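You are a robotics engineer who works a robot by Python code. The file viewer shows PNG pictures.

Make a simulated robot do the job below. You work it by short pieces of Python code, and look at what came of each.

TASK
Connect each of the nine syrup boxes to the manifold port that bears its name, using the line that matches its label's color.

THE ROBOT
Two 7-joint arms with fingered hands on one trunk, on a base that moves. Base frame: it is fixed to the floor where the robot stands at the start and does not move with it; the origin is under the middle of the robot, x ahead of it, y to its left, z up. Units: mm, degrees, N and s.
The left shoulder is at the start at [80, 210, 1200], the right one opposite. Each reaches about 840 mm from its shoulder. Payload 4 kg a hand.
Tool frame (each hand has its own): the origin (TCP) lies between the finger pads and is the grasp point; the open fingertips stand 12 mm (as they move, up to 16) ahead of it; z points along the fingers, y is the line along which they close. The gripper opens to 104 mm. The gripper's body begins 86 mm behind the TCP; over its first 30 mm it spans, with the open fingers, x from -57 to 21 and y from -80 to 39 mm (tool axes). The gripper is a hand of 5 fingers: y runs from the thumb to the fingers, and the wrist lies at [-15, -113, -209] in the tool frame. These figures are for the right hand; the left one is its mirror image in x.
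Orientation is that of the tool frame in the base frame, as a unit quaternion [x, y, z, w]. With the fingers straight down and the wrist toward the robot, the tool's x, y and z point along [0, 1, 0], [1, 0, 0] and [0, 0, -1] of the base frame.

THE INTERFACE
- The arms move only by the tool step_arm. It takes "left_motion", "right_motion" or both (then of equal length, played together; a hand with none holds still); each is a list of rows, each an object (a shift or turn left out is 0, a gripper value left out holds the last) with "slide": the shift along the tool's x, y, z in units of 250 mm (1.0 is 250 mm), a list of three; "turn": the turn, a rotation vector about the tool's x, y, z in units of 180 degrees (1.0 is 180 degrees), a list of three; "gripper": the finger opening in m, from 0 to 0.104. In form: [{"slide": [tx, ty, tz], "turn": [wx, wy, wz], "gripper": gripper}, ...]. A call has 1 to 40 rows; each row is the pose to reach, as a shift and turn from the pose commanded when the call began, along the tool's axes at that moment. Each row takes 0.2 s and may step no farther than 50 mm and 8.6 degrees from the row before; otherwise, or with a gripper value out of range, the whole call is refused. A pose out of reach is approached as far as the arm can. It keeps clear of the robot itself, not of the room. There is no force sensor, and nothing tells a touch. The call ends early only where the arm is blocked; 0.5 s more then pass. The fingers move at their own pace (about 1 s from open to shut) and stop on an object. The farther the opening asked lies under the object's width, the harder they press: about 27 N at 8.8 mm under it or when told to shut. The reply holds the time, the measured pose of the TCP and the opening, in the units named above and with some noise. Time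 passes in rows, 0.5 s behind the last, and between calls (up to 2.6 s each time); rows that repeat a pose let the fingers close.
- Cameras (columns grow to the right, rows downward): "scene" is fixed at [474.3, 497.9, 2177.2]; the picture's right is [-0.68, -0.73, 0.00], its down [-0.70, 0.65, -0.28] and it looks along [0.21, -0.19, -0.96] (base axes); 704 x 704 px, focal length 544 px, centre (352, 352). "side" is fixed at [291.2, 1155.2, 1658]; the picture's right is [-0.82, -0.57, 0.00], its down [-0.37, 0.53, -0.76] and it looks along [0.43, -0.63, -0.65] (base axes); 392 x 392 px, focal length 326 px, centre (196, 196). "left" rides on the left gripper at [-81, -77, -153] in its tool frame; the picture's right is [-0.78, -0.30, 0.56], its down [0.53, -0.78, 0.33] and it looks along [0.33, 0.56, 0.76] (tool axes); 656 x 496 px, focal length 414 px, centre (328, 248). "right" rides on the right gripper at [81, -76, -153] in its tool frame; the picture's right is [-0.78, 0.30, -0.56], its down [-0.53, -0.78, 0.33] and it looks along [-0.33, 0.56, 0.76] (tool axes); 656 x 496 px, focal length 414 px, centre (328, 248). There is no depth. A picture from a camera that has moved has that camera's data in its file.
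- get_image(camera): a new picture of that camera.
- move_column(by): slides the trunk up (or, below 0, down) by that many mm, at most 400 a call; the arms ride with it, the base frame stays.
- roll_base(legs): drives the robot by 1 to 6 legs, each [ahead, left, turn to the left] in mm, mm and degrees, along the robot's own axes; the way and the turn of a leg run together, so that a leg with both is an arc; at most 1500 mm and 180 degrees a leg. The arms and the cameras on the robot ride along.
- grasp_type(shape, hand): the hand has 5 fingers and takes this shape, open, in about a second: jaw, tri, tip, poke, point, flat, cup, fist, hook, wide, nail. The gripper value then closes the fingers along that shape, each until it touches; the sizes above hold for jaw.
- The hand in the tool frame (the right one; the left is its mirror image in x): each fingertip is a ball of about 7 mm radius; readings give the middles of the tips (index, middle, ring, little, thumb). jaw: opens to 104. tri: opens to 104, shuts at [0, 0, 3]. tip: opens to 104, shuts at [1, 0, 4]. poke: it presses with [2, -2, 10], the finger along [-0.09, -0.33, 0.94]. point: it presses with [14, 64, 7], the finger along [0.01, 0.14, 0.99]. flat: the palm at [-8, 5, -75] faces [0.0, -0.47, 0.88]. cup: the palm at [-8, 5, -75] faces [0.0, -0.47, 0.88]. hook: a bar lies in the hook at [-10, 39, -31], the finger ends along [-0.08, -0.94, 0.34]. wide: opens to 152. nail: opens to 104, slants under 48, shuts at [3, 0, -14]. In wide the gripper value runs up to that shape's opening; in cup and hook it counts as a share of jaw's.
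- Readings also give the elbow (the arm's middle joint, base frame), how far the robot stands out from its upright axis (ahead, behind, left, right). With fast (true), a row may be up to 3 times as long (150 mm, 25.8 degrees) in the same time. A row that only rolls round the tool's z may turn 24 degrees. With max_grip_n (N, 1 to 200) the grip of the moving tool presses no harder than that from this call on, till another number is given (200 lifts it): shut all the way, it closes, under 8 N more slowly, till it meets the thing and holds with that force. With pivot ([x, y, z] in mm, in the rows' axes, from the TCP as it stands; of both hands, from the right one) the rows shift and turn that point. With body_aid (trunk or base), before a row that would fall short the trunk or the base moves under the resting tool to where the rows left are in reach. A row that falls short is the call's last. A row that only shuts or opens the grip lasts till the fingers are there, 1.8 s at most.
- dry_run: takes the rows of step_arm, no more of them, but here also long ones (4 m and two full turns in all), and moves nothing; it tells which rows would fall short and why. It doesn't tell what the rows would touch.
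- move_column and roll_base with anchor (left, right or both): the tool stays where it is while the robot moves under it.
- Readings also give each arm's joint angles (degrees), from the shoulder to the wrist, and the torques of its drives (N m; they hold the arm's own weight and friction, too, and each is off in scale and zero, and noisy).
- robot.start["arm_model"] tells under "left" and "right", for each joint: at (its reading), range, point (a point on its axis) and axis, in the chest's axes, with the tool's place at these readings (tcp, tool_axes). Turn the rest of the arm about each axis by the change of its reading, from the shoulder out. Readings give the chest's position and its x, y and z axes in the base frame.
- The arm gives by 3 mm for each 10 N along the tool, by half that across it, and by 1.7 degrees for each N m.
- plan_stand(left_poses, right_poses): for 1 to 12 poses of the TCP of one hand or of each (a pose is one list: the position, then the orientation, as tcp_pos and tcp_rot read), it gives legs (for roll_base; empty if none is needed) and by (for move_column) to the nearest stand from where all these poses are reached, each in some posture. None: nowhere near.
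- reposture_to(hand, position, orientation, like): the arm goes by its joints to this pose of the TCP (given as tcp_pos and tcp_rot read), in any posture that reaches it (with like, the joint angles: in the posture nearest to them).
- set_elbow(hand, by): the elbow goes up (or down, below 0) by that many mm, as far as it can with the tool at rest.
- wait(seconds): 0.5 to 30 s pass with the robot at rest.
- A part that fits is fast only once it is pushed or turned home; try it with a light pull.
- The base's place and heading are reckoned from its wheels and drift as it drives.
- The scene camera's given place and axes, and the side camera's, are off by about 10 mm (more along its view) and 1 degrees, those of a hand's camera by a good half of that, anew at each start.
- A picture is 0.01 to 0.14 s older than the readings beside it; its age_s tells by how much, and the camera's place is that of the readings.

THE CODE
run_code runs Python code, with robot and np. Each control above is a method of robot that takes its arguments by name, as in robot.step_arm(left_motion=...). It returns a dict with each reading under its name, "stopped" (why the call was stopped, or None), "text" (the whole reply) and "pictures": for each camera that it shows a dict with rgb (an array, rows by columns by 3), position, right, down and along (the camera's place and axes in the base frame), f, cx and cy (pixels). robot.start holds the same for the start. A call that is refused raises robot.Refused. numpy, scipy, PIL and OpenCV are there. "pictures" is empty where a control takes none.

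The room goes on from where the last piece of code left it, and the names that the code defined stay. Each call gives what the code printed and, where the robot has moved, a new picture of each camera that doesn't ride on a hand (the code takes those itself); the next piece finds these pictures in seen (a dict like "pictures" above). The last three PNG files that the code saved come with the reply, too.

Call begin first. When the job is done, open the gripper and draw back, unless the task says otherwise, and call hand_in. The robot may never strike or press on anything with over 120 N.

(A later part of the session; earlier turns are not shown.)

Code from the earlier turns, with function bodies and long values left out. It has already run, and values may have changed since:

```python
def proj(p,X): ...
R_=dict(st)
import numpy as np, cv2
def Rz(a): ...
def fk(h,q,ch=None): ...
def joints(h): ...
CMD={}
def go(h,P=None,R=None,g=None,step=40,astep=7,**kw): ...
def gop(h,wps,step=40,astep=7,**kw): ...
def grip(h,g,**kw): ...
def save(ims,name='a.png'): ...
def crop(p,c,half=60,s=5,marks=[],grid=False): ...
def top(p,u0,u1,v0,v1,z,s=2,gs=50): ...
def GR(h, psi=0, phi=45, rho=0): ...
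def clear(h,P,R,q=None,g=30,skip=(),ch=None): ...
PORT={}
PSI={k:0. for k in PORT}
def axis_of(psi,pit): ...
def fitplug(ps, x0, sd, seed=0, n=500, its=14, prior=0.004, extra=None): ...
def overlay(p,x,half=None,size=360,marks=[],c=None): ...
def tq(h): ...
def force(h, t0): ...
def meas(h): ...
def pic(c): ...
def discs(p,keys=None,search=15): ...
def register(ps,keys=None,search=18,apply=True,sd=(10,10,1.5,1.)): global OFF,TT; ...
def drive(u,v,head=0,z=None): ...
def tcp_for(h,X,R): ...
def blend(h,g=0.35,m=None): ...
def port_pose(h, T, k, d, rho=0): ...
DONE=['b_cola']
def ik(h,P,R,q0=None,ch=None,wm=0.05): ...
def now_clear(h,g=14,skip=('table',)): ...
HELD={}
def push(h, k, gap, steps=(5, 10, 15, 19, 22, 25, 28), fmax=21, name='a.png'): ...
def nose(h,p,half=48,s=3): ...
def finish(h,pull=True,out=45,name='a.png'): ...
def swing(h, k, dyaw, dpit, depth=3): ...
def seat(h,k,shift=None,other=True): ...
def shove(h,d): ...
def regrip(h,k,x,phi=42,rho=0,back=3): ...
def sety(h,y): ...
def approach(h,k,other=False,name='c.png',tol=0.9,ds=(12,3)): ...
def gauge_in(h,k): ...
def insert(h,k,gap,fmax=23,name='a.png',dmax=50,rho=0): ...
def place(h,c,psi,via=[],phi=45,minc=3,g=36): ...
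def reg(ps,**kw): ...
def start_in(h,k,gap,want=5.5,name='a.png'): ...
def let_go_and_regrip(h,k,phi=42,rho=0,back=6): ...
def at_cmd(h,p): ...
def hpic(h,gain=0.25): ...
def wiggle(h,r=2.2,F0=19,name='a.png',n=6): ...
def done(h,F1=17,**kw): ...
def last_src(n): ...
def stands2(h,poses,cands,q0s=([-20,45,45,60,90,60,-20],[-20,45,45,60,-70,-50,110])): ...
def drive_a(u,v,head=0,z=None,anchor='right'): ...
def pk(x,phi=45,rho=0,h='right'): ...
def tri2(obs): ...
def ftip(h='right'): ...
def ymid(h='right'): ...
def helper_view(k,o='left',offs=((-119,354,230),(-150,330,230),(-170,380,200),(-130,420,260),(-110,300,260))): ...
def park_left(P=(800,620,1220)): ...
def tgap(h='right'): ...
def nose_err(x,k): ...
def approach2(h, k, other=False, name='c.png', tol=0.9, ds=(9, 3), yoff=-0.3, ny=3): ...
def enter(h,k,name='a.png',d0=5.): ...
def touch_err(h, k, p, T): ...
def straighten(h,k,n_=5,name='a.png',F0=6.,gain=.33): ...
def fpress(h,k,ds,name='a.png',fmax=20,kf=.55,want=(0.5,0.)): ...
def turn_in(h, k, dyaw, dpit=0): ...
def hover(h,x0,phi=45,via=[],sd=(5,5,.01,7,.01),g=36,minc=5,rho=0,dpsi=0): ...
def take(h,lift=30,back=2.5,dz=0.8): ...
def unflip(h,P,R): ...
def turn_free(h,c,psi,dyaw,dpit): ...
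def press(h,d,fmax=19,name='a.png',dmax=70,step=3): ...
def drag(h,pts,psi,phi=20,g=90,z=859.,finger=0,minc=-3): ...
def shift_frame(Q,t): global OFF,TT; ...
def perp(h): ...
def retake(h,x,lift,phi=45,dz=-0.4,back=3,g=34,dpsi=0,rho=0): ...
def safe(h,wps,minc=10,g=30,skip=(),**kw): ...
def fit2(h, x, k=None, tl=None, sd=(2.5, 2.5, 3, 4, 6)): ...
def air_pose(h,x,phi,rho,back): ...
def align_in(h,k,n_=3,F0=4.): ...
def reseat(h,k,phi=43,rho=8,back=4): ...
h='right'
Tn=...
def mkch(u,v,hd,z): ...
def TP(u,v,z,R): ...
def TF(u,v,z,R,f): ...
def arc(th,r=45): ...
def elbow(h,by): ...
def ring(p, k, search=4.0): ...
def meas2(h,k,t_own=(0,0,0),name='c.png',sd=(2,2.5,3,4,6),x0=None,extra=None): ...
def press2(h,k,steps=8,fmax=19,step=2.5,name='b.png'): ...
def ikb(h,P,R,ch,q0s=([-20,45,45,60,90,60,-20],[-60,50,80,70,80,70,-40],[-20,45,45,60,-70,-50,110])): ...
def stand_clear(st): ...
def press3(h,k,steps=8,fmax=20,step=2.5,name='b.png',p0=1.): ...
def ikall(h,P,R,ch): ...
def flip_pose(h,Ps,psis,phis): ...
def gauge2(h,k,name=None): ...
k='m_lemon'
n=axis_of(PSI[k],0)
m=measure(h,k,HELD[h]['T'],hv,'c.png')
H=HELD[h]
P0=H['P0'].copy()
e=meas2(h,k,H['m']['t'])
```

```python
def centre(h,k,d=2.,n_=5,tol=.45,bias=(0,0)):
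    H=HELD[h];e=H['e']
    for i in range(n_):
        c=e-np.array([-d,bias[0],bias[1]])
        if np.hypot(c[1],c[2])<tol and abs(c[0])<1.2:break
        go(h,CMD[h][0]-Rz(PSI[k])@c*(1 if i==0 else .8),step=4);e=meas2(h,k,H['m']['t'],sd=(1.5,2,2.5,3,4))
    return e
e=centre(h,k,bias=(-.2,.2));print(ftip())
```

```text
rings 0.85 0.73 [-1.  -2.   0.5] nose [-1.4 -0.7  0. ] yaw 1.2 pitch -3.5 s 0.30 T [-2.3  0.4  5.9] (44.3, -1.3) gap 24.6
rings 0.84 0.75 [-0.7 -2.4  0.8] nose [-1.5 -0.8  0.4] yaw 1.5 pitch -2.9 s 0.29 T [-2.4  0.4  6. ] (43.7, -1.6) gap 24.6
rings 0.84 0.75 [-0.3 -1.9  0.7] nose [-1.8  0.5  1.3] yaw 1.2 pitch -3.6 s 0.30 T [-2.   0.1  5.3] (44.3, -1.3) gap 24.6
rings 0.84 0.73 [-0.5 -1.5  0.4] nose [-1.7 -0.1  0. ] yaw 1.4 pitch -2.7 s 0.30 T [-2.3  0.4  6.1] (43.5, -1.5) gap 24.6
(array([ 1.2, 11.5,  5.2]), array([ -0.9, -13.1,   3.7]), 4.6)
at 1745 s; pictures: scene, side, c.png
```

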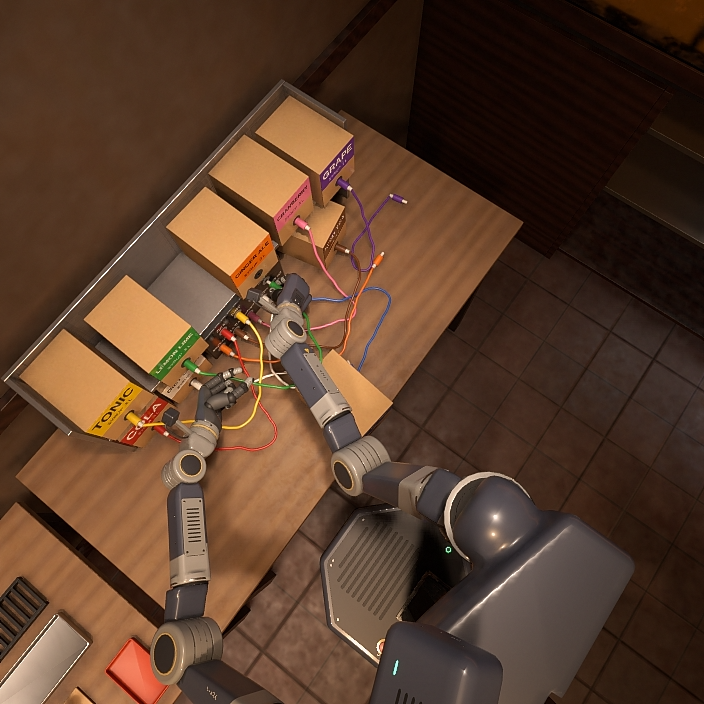

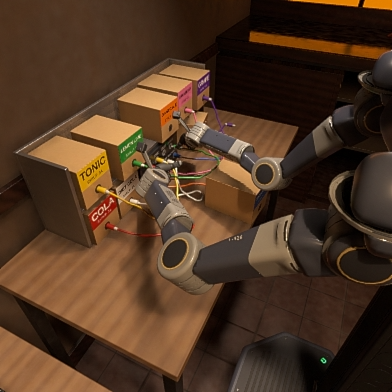

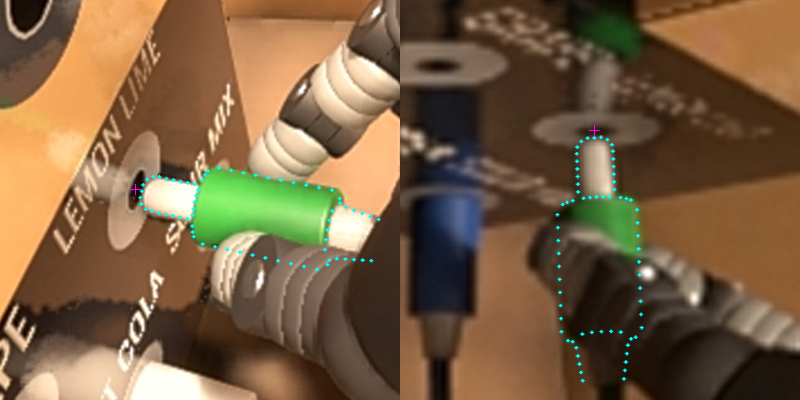

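```python
def poke_in(h,k,ds=(2,4.5,7,9),fmax=6.5,want=6.5):
    H=HELD[h];n=axis_of(PSI[k],0);gap=-H['e'][0];ims=[]
    H.update(t0=tq(h),P0=CMD[h][0]+n*gap,M0=(meas(h)[0]+CMD[h][0])/2+n*gap,k=k,dep=1,bias=np.zeros(3));H['Pb']=H['P0'].copy()
    for d in ds:
        F=shove(h,d);e=meas2(h,k,H['m']['t'],sd=(1.5,2,2.5,4,5));ims.append(np.vstack(H['im']));H['dep']=max(e[0],0)
        if e[0]>want or F[0]>fmax:break
        if e[0]>2.5:
            x=H['m']['xx'];H['Pb']=H['Pb']+Rz(PSI[k])@np.array([0,.3*np.clip(x[3]-PSI[k],-4,4),.3*np.clip(x[4],-4,4)]);H['P0']=H['Pb'].copy()
    H['tr']=np.array(H['m']['t']);save(ims,'b.png');return e,F
e,F=poke_in(h,k)
```

```text
cmd 2 adv 0.3 F [ 4.  -1.4 -1.2]
rings 0.83 0.79 [-1.4 -1.8  0.2] nose [0.3 0.  0.4] yaw 0.6 pitch -4.1 s 0.26 T [-1.9 -0.3  4.7] (44.9, -0.7) gap 24.6
cmd 4.5 adv 4.2 F [ 4.5 -1.6 -2.1]
rings 0.85 0.76 [-1.4 -1.7  0.2] nose [4.  0.9 3.2] yaw 5.7 pitch 7.0 s 0.28 T [-2.5  0.9  7.5] (33.8, -5.8) gap 24.6
cmd 7 adv 7.0 F [2.8 2.1 0.1]
rings 0.83 0.78 [-1.9 -2.6  0.4] nose [5.4 1.2 4.3] yaw 5.8 pitch 6.9 s 0.26 T [-2.6  0.9  6.9] (33.9, -5.9) gap 24.8
cmd 9 adv 5.7 F [ 7.2  0.9 -1.4]
rings 0.83 0.79 [-3.1 -2.7  0. ] nose [5.7 1.2 3.7] yaw 6.0 pitch 6.6 s 0.26 T [-3.4  1.5  7.6] (34.1, -6.2) gap 23.6
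at 1751 s; pictures: scene, side, c.png, b.png
```

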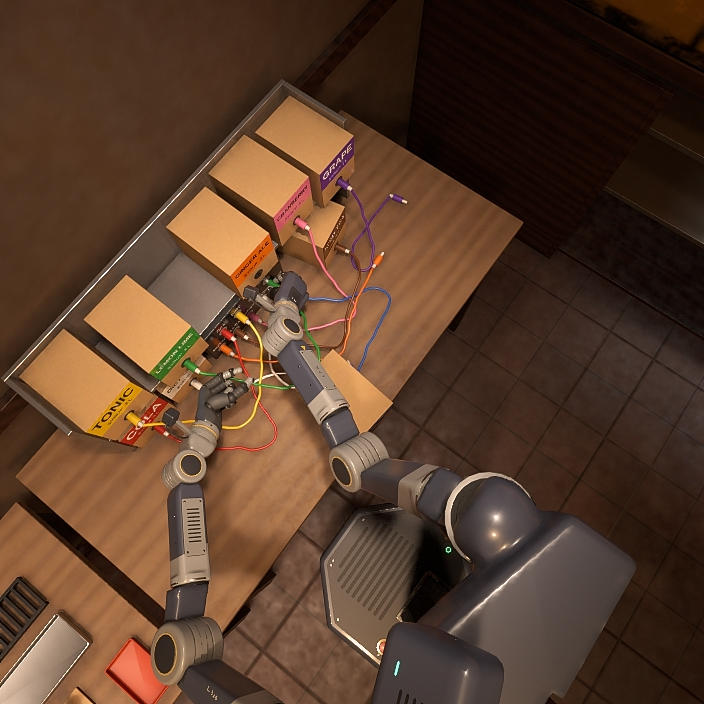

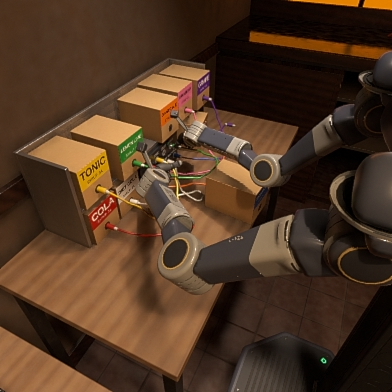

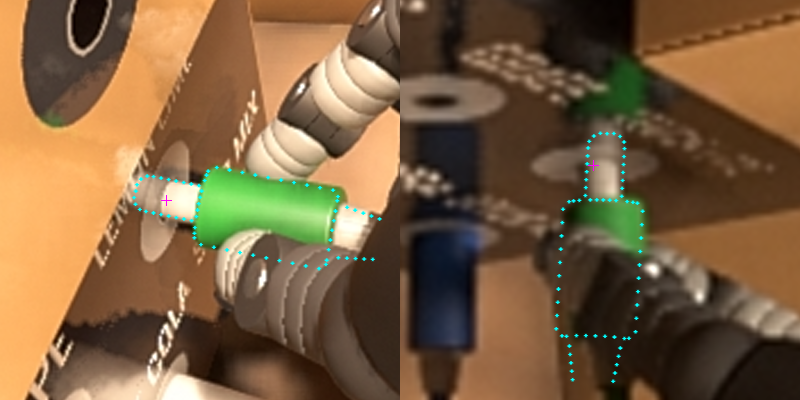

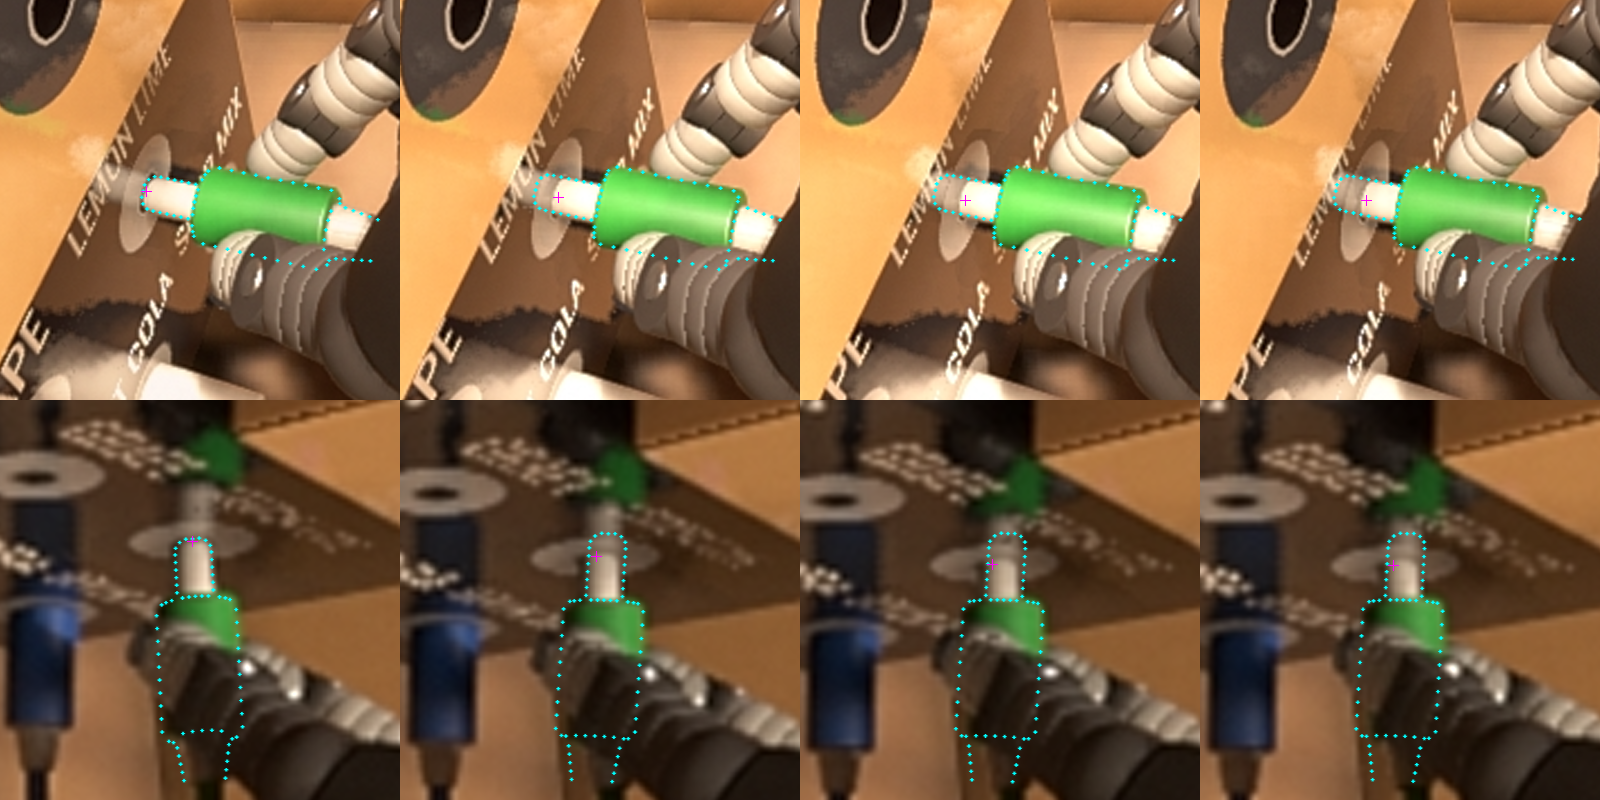

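```python
g=gauge2(h,k,'b.png');print(ftip())
pl=pic('left');pr=pic(h);save([crop(pl,proj(pl,PORT[k]-n*8),22,13),crop(pr,proj(pr,PORT[k]-n*12),48,6)],'c.png')
```

```text
gauge2 depth 5.4 yaw 2.4 pitch -2.9 s 0.23 rings 0.83 0.81 [-2.3 -2.1  0. ]
(array([ 1. , 12. ,  5.2]), array([ -2. , -11.6,   3.3]), 3.8)
at 1751 s; pictures: b.png, c.png
```

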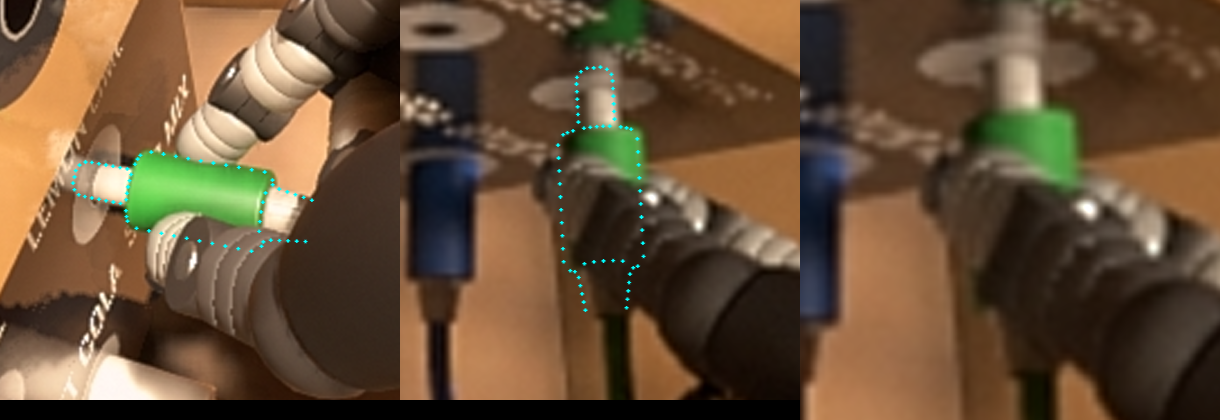

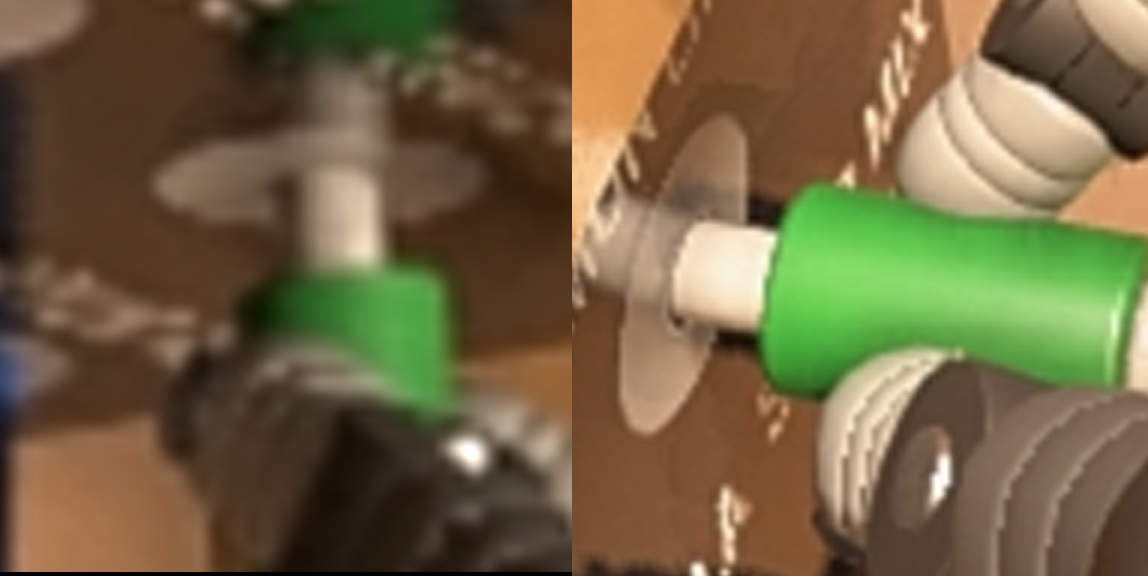

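```python
H['dep']=5.4;turn_in(h,k,-2.5,2.5);H['P0']=H['Pb'].copy()
for dd in(.5,2,2,2):
    F=shove(h,round(H['d']+dd,1));g=gauge2(h,k,'b.png');H['dep']=g[0];print(ftip())
    if g[0]>7.2 or F[0]>10 or tgap(h)<22: break
```

```text
cmd 9.5 adv 8.5 F [0.7 5.2 0.8]
gauge2 depth 8.3 yaw 0.2 pitch 0.6 s 0.24 rings 0.89 0.85 [-1.4 -2.   0.4]
(array([ 0.2, 12.9,  4.3]), array([ -2. , -11.6,   3.3]), 3.0)
at 1753 s; pictures: scene, side, b.png
```

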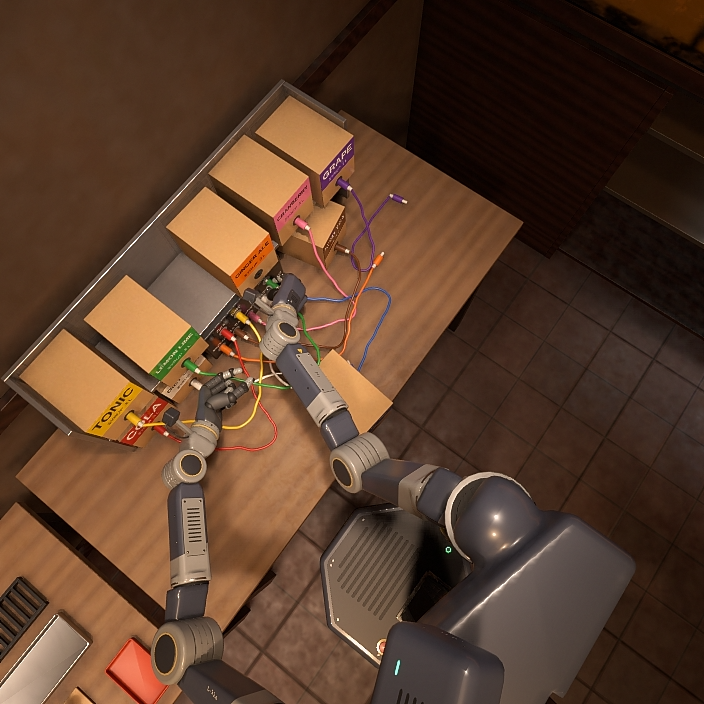

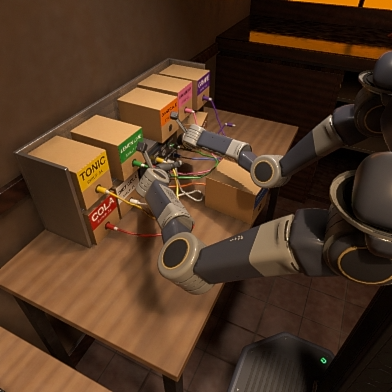

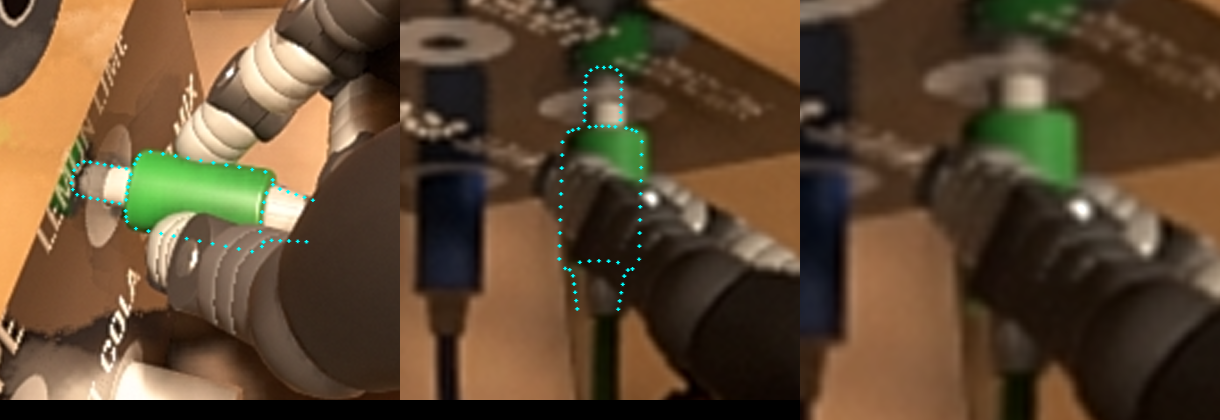

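```python
tr=H['tr'];d0=reseat(h,k,phi=45,rho=0,back=5);H=HELD[h];H['tr']=tr;H['dep']=d0;print(ftip())
if tgap(h)>22.5: home=press3(h,k,steps=8,fmax=19)
```

```text
cmd 9.5 adv 8.5 F [2.3 4.6 0.2]
free (array([ 7.7, -0.3, -0.2]), np.float64(-3.8813515327373125), np.float64(-0.25723512318988273)) 0.37
clear (11.8, 'rack', 0)
w 12.6 [1.2, 11.2, 2.1] [0.8, -13.0, 2.4] F [-1.   0.9  0.3]
cmd 8.7 adv 8.2 F [ 1.1  0.5 -0.3]
      depth 7.1 (off 0.2 px) yaw -4.7 pitch -0.9 s 0.35 T [ 4.4 -0.8  3.2]
gap 24.3
(array([ 1.4, 11.3,  3.5]), array([  0.8, -13. ,   2.4]), 9.6)
gauge2 depth 7.9 yaw -2.1 pitch 3.6 s 0.28 rings 0.77 0.86 [-1.1 -1.8  0.4]
cmd 11.2 adv 9.5 F [3.  1.1 0.6]
gauge2 depth 7.9 yaw -2.7 pitch -0.4 s 0.28 rings 0.76 0.85 [-1.1 -1.7  0.4]
cmd 13.7 adv 11.1 F [5.2 1.4 0.1]
gauge2 depth 8.1 yaw -2.9 pitch -2.2 s 0.26 rings 0.77 0.84 [-0.8 -2.4  0.7]
cmd 16.2 adv 12.2 F [ 7.7  1.4 -0.3]
gauge2 depth 9.4 yaw 0.6 pitch 2.0 s 0.25 rings 0.78 0.82 [-2.3 -1.9 -0.1]
cmd 18.7 adv 13.6 F [13.9  0.6 -2.2]
gauge2 depth 10.0 yaw 1.7 pitch 1.0 s 0.24 rings 0.74 0.77 [-1.5 -1.7  0.2]
cmd 21.2 adv 14.3 F [15.2  1.7 -3.3]
gauge2 depth 10.1 yaw 0.9 pitch 0.6 s 0.24 rings 0.72 0.74 [-0.2 -2.1  0.9]
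cmd 23.7 adv 18.4 F [ 8.   5.1 -0.2]
gauge2 depth 14.4 yaw 0.6 pitch -0.5 s 0.21 rings 0.66 0.54 [-1.4 -1.1 -0. ]
HOME bias [0.  0.6 1.1] gap 23.9 (array([ 1.3, 11.6,  3.7]), array([ -3.4, -12.3,   2.1]), 8.9)
at 1765 s; pictures: scene, side, c.png, b.png
```

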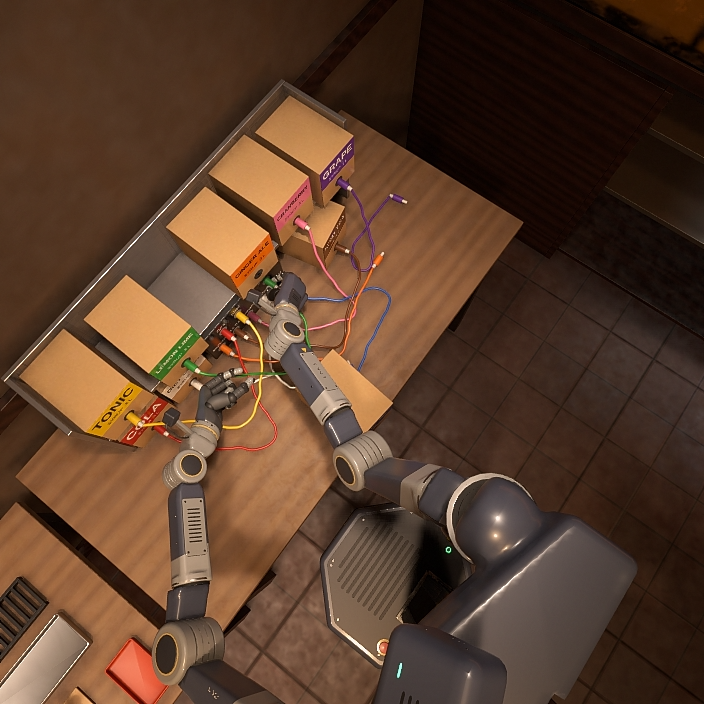

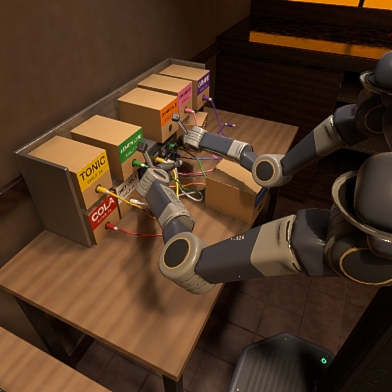

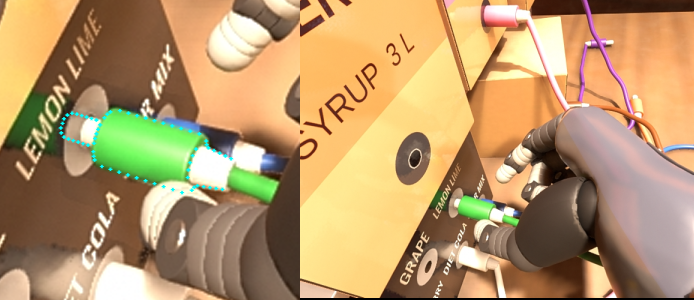

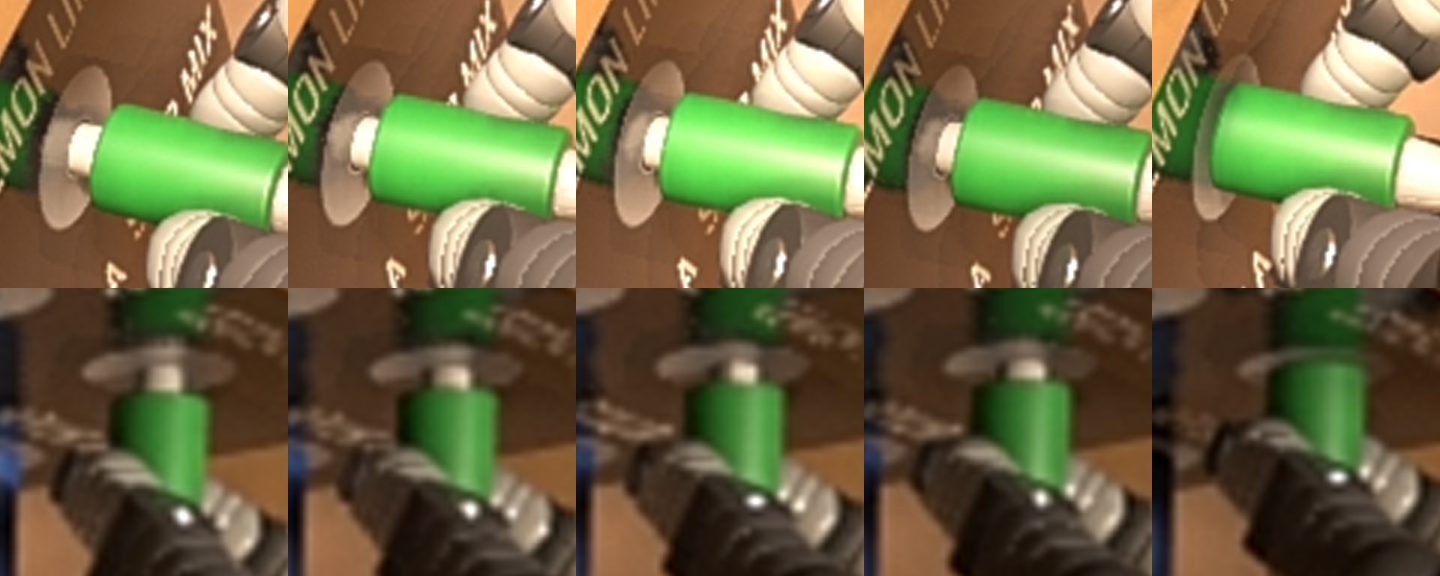

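```python
done(h,F1=15);print(DONE,len(DONE))
safe('left',[(CMD['left'][0]+[-15,10,70],CMD['left'][1])],minc=15);park_left((780,700,1250))
safe(h,[(CMD[h][0]+[-35,0,45],CMD[h][1]),(np.array([890,130,1130.]),GR(h,0,42))],minc=15);blend(h,.6);print(joints(h))
p=hpic(h);ps=pic('scene');save([p],'b.png');save([top(ps,620,1080,-420,420,858,s=1.8)],'c.png')
```

```text
cmd 26.7 adv 18.4 F [16.3  2.7 -1.5]
      depth 14.4 (off 0.3 px) yaw -0.3 pitch -2.1 s 0.28 T [ 2.2 -0.9  1.8]
eased [1.1 4.1 0.6] adv 17.7
pull [-3.2  3.7  0.3] adv 16.9
['b_cola', 'm_cran', 'b_cran', 'b_diet', 'm_diet', 'm_sour', 'b_tea', 'm_tea', 'b_grape', 'm_ginger', 'm_cola', 'm_tonic', 'b_tonic', 'b_lemon', 'm_lemon'] 15
check left clear (67.8, 'lemon', 5, array([ 906.3,  341.4, 1071.3])) margin 51 ikerr 0.0 qend [  9.2  63.5 -74.8  60.   93.4 -33.8  73.2]
check left clear (86.5, 'lemon', 5, array([ 888.8,  376.4, 1126.3])) margin 35 ikerr 0.0 qend [ 67.4  61.8 -58.   94.7 108.4 -80.4  64.8]
check right clear (40.7, 'ginger', 0, array([976.7, 116.2, 998.8])) margin 35 ikerr 0.0 qend [ -3.8  33.1  20.2  98.8 -35.1 -79.5  76.4]
[-17.8  37.2  39.1  99.9 -41.1 -74.5  69.1]
at 1777 s; pictures: scene, side, a.png, b.png, c.png
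```

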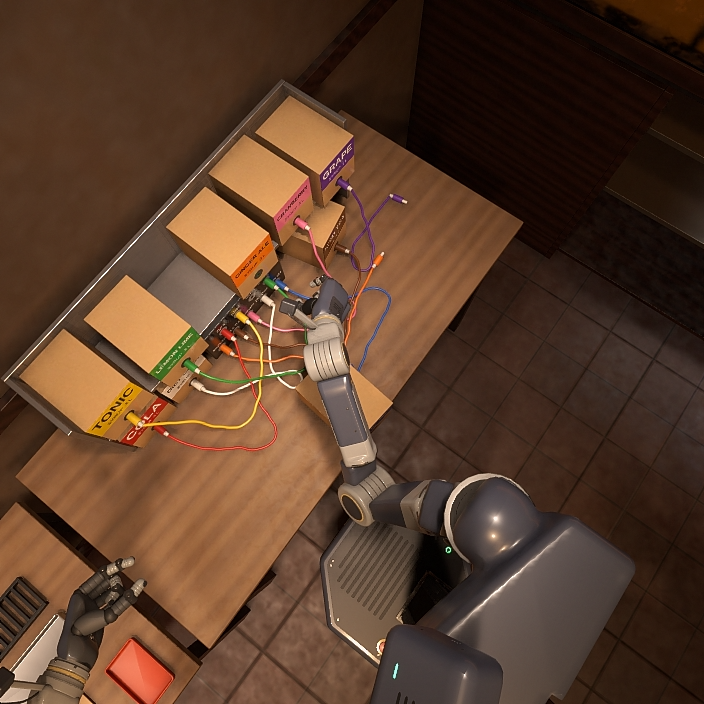

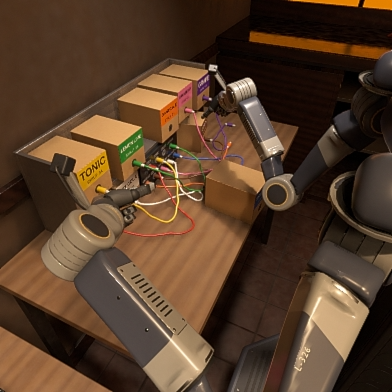

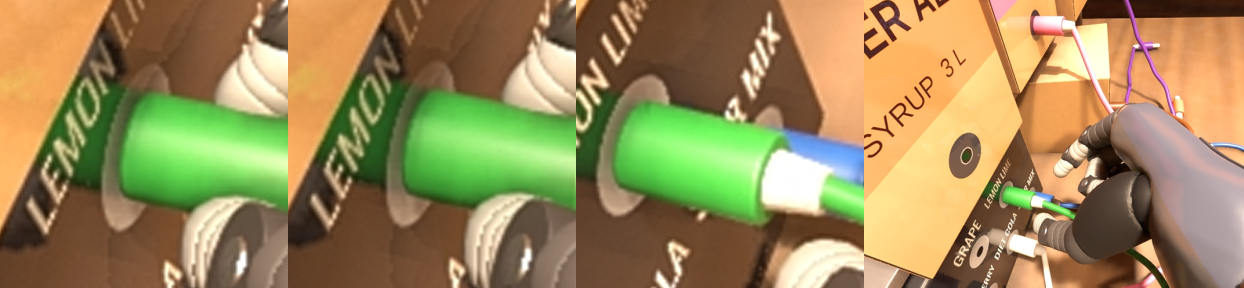

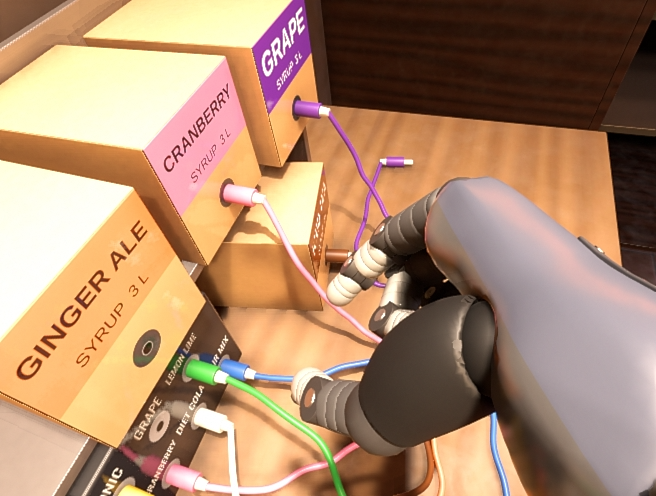

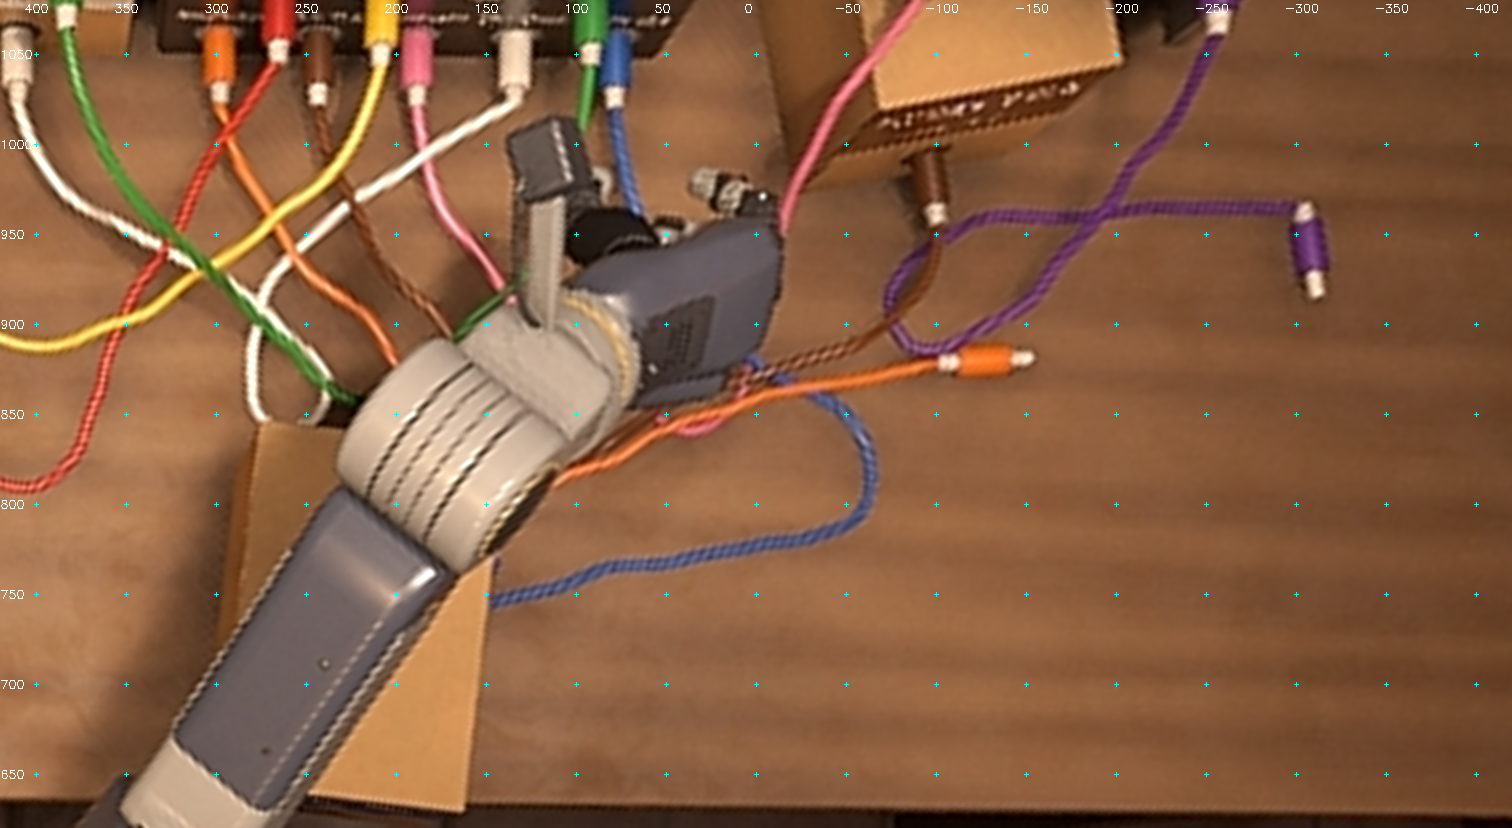

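```python
poses=[(np.array([925,-278,862.]),GR(h,0,35)),(np.array([1003,-328,862.]),GR(h,0,35)),(tcp_for(h,np.array([990,-311,858.]),GR(h,-15,45)),GR(h,-15,45)),(np.array([820,-200,1130.]),GR(h,0,45)),(np.array([830,50,1120.]),GR(h,0,45)),port_pose(h,Tn,'m_grape',22),port_pose(h,Tn,'m_grape',-15),port_pose(h,Tn,'b_ginger',0)]
for P,R in poses: print(P,clear(h,P,R,None,14,skip=('table','rack')))
for st in [(370,240,0,1260),(370,300,0,1260),(370,360,0,1260),(370,300,0,1335),(370,360,0,1335),(370,420,0,1335)]:
    out=[];q=[-10,30,30,70,-45,-50,90];ch=mkch(*st)
    for P,R in poses:
        q,e,m=ik(h,P,R,q,ch);out.append('%4.1f/%3d q6 %d c%d'%(e,m,q[5],clear(h,P,R,q,14,skip=('table','rack'),ch=ch)[0]))
    print(st,'|'.join(out))
```

```text
[ 925. -278.  862.] (98.0, 'grape', 18)
[1003. -328.  862.] (25.0, 'grape', 19)
[ 987.3 -310.3  859.4] (43.6, 'grape', 18)
[ 820. -200. 1130.] (188.0, 'grape', 0)
[ 830.   50. 1120.] (163.1, 'sour', 2)
[994.4 166.7 944.7] (44.8, 'sour', 15)
[1031.4  166.3  944.7] (25.0, 'ginger', 5)
[1000.5  134.1 1041.2] (18.2, 'ginger', 0)
(370, 240, 0, 1260)  0.0/ 67 q6 -47 c98| 0.0/ 41 q6 -38 c25| 0.0/ 47 q6 -40 c43| 0.0/ 17 q6 -97 c126| 0.0/  3 q6 -111 c43| 0.0/ 29 q6 -85 c-2| 0.0/ 33 q6 -81 c8| 0.0/ 21 q6 -93 c8
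(370, 300, 0, 1260)  0.0/ 61 q6 -43 c75| 0.0/ 26 q6 -31 c25| 0.0/ 36 q6 -34 c43| 0.0/ 22 q6 -92 c70| 0.0/  8 q6 -106 c17| 0.0/ 32 q6 -82 c-15| 0.0/ 36 q6 -78 c-21| 0.0/ 24 q6 -90 c-20
(370, 360, 0, 1260)  0.0/ 49 q6 -38 c57| 6.5/  0 q6 -20 c25| 0.0/ 19 q6 -28 c43| 0.0/ 25 q6 -89 c82| 0.0/  7 q6 -107 c12| 0.0/ 32 q6 -82 c-22| 0.0/ 35 q6 -79 c-32| 0.0/ 23 q6 -91 c-27
(370, 300, 0, 1335)  0.0/ 46 q6 -29 c98| 7.5/  0 q6 -16 c25| 0.0/ 10 q6 -27 c43| 0.1/ 31 q6 -78 c125| 0.0/ 14 q6 -100 c111| 0.0/ 27 q6 -80 c41| 0.0/ 26 q6 -76 c25| 0.0/ 25 q6 -89 c18
(370, 360, 0, 1335)  0.0/ 32 q6 -24 c98|38.6/  0 q6 -12 c25|19.7/  0 q6 -19 c43| 0.0/ 39 q6 -75 c138| 0.0/ 20 q6 -94 c105| 0.0/ 29 q6 -79 c38| 0.0/ 28 q6 -75 c25| 0.0/ 26 q6 -88 c18
(370, 420, 0, 1335)  0.1/  4 q6 -12 c98|73.1/  0 q6 -10 c25|51.7/  0 q6 -14 c43| 0.0/ 43 q6 -71 c96| 0.0/ 22 q6 -85 c95| 0.0/ 38 q6 -71 c28| 0.0/ 36 q6 -68 c25| 0.0/ 34 q6 -80 c18
at 1777 s; pictures: none, as the robot has not moved
```

```python
safe(h,[(np.array([830,200,1170.]),GR(h,0,45))],minc=25);blend(h,.6)
st=(368,240,0,1290);print(stand_clear(st));drive(*st)
R=GR(h,0,50);safe(h,[(np.array([900,130,1090.]),R)],minc=25);blend(h,.6);pa=hpic(h);print(joints(h),fk(h,joints(h))[2][3])
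safe(h,[(np.array([930,200,1060.]),GR(h,-10,45))],minc=25);blend(h,.6);pb=hpic(h)
for p_ in(pa,pb): print({kk:(np.round(v['X']-PORT[kk],1),round(v['frac'],2)) for kk,v in discs(p_,['m_grape','b_ginger'],22).items()})
print(register([pa,pb],keys=['m_grape','b_ginger'],search=22,apply=False,sd=(10,10,1.5,.4)))
save([pa,pb],'b.png')
```

```text
check right clear (90.2, 'sour', 21, array([ 869.8,  153.5, 1143.7])) margin 26 ikerr 0.0 qend [-23.3  29.7  28.  116.4 -44.6 -89.   76.2]
{'left': ((162.0, 'lemon', 5), array([ 828.,  418., 1213.]), array([ 510.,  724., 1185.])), 'right': ((41.1, 'sour', 21), array([ 882.,  -83., 1130.]), array([ 562.,  111., 1025.]))}
chest [ 367.3  235.8 1290.2] 0.5
check right clear (47.2, 'sour', 22, array([ 900.,  130., 1090.])) margin 19 ikerr 0.0 qend [-49.7  29.9  16.7  97.5 -66.3 -96.4 114.8]
[-53.7  30.   21.6  97.7 -68.1 -94.6 114.7] [ 518.5  140.1 1021. ]
check right clear (41.0, 'sour', 21, array([ 920.1,  177. , 1069.3])) margin 15 ikerr 0.0 qend [-55.8  47.3  25.9  67.7 -76.7 -99.6 130.3]
{'m_grape': (array([0. , 1.3, 5.5]), 1.0), 'b_ginger': (array([0.1, 1.4, 3.7]), 1.0)}
{'m_grape': (array([0. , 4.5, 4.5]), 0.99), 'b_ginger': (array([0.2, 4.7, 1.8]), 1.0)}
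register [-3.6 -1.   1.1  0. ] n 4 res med 1.7 max 2.0 []
[-3.6 -1.   1.1  0. ]
at 1785 s; pictures: scene, side, b.png
```

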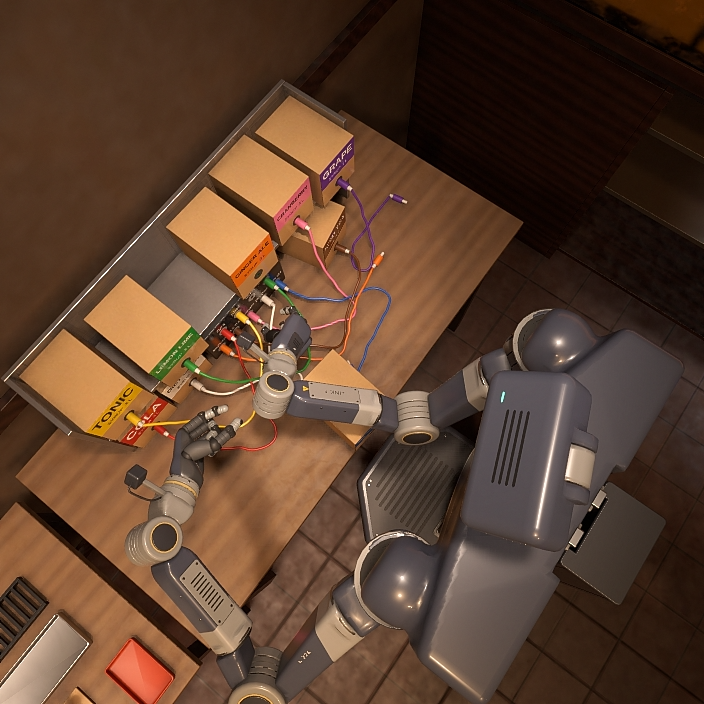

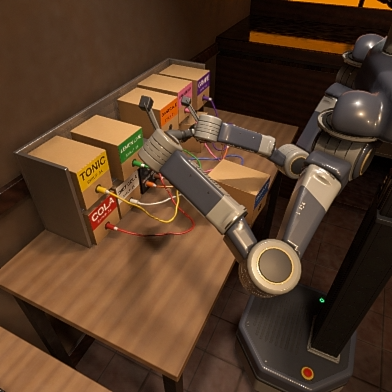

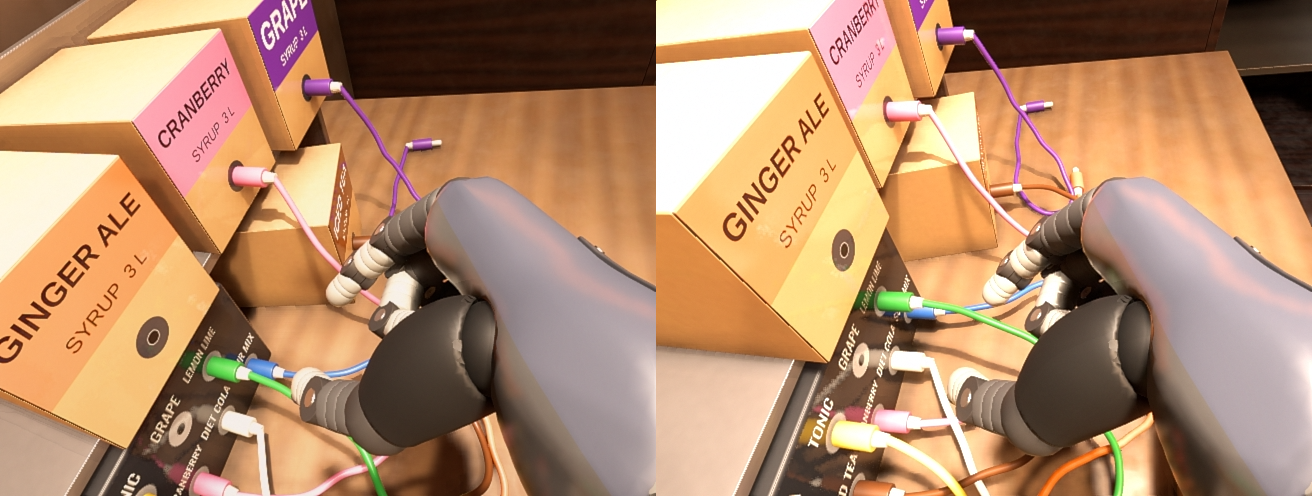

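```python
print(register([pa,pb],keys=['m_grape','b_ginger'],search=22,apply=True,sd=(10,10,.7,.3)))
R=GR(h,0,35)
safe(h,[(np.array([860,60,1100.]),GR(h,0,45)),(np.array([850,-250,1060.]),R)],minc=20);blend(h,.6);print(joints(h),fk(h,joints(h))[2][3])
grip(h,3);safe(h,[(np.array([895,-285,915.]),R)],minc=15,g=3);blend(h,.6)
p=hpic(h);x,s=fitplug([p],[943,-307,858,183,0],(8,8,.01,10,.01));print(x,s,joints(h),fk(h,joints(h))[2][3])
save([overlay(p,x),p],'b.png')
```

```text
register [-3.1 -1.1  0.3  0. ] n 4 res med 1.7 max 2.5 []
[-3.1 -1.1  0.3  0. ]
check right clear (42.4, 'sour', 21, array([ 910.9,  164.7, 1071. ])) margin 15 ikerr 0.0 qend [  5.3  27.9  32.4 106.8 -23.7 -80.4  54.4]
[ -6.   31.8  47.1 107.8 -27.2 -78.1  47.9] [ 588.1   55.8 1028. ]
check right clear (49.6, 'table', 1, array([ 895., -285.,  915.])) margin 43 ikerr 0.0 qend [  6.9  22.8  34.7  81.1 -24.  -51.8  63.8]
[ 948.2 -307.7  858.   189.4   -0. ] 0.569228788160942 [ -2.1  26.6  49.3  81.3 -25.8 -50.2  57.1] [ 566.2   45.2 1016. ]
at 1791 s; pictures: scene, side, b.png
```

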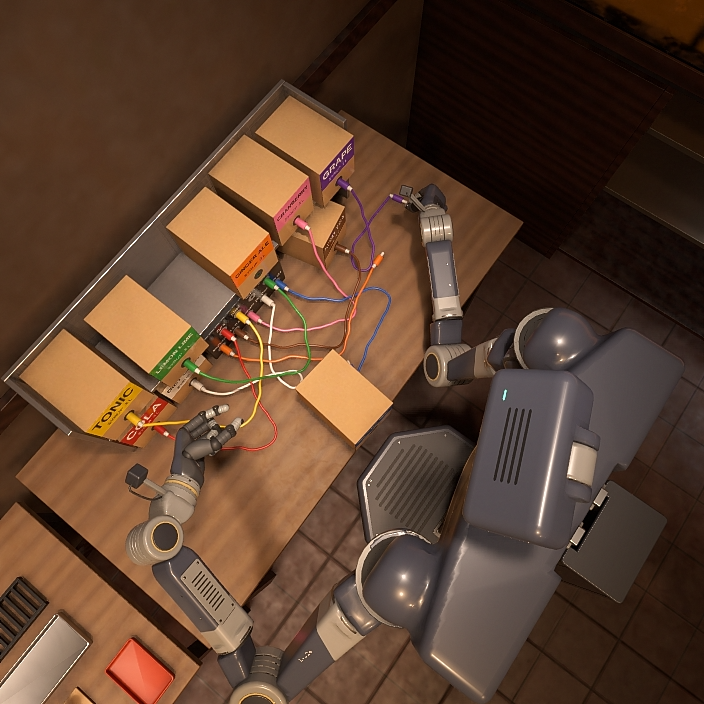

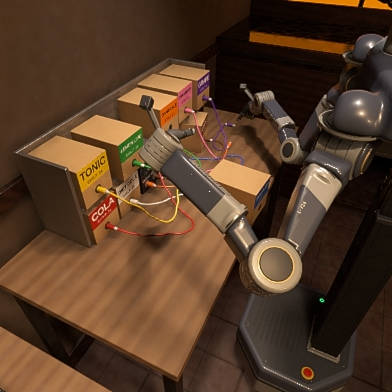

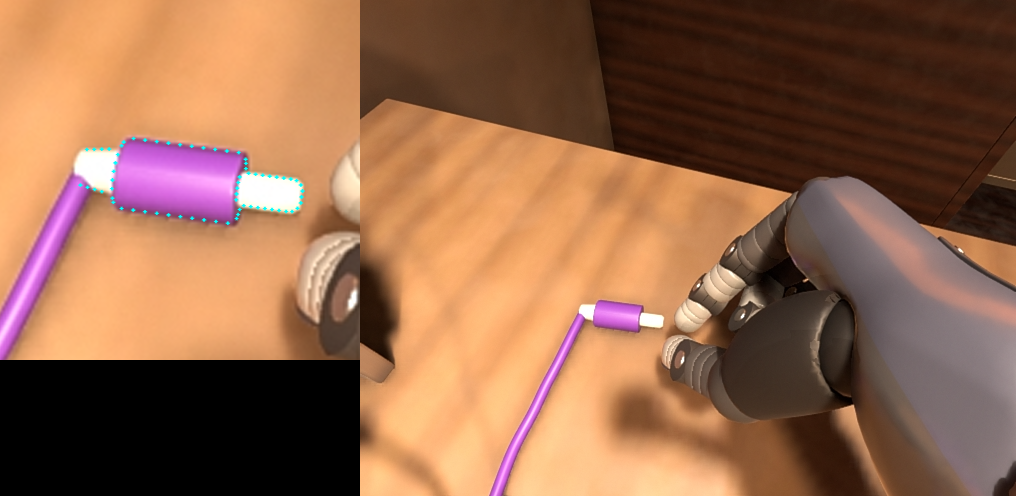

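```python
ft=R_['right_fingertips'];fc=(np.array(ft[0])+np.array(ft[4]))/2;tail=x[:2]-axis_of(x[3],0)[:2]*24;print(fc,tail)
safe(h,[(TP(*arc(143,44),878,R),R)],minc=3,g=3,step=12);blend(h,.4);t0=tq(h);go(h,TP(*arc(143,44),859.8,R),R,step=4);print(force(h,t0));ims=[]
for ths in([155,167,180,192,205],[217,230,242,255]):
    gop(h,[(TP(*arc(t,42),859.8,R),R) for t in ths],step=4);p=pic(h);print(force(h,t0));ims.append(top(p,900,1040,-390,-250,858,s=3,gs=20))
save(ims,'c.png')
```

```text
[0.4 0.  3.8] [ 971.9 -303.8]
check right clear (15.4, 'table', 1, array([ 934.3, -277.2,  880.8])) margin 66 ikerr 0.0 qend [  3.   28.6  40.3  68.5 -32.5 -43.6  68.7]
[ 1.  -0.3 -2. ]
[ 2.4 -2.1 -3.1]
[10.5 -7.1 -7.7]
at 1800 s; pictures: scene, side, c.png
```

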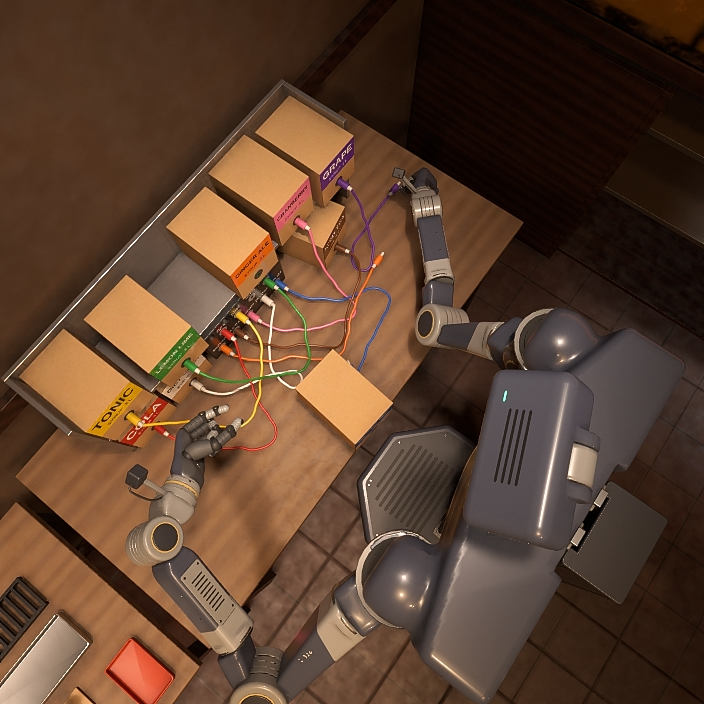

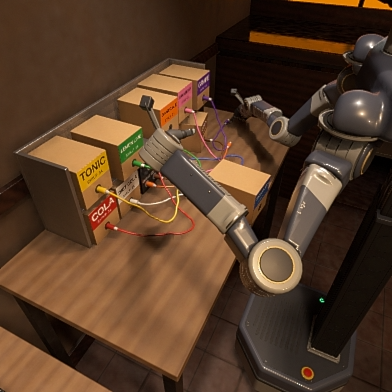

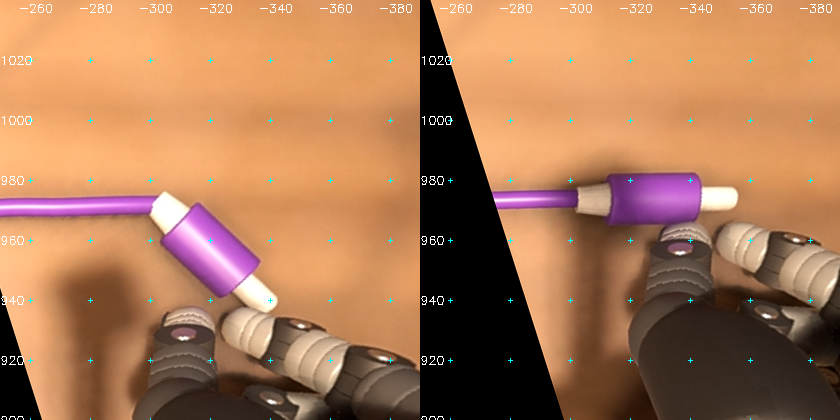

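```python
ims=[]
for ths in([255,267,280,292],[303,314]):
    gop(h,[(TP(*arc(t,47),861.8,R),R) for t in ths],step=4);p=pic(h);print(force(h,t0),now_clear(h));ims.append(top(p,920,1060,-390,-250,858,s=3,gs=20))
save(ims,'c.png')
```

```text
[12.2 -8.7 -6. ] (47.1, 'grape', 19)
[ 9.1 -5.2 -2.9] (29.3, 'grape', 19)
at 1804 s; pictures: scene, side, c.png
```

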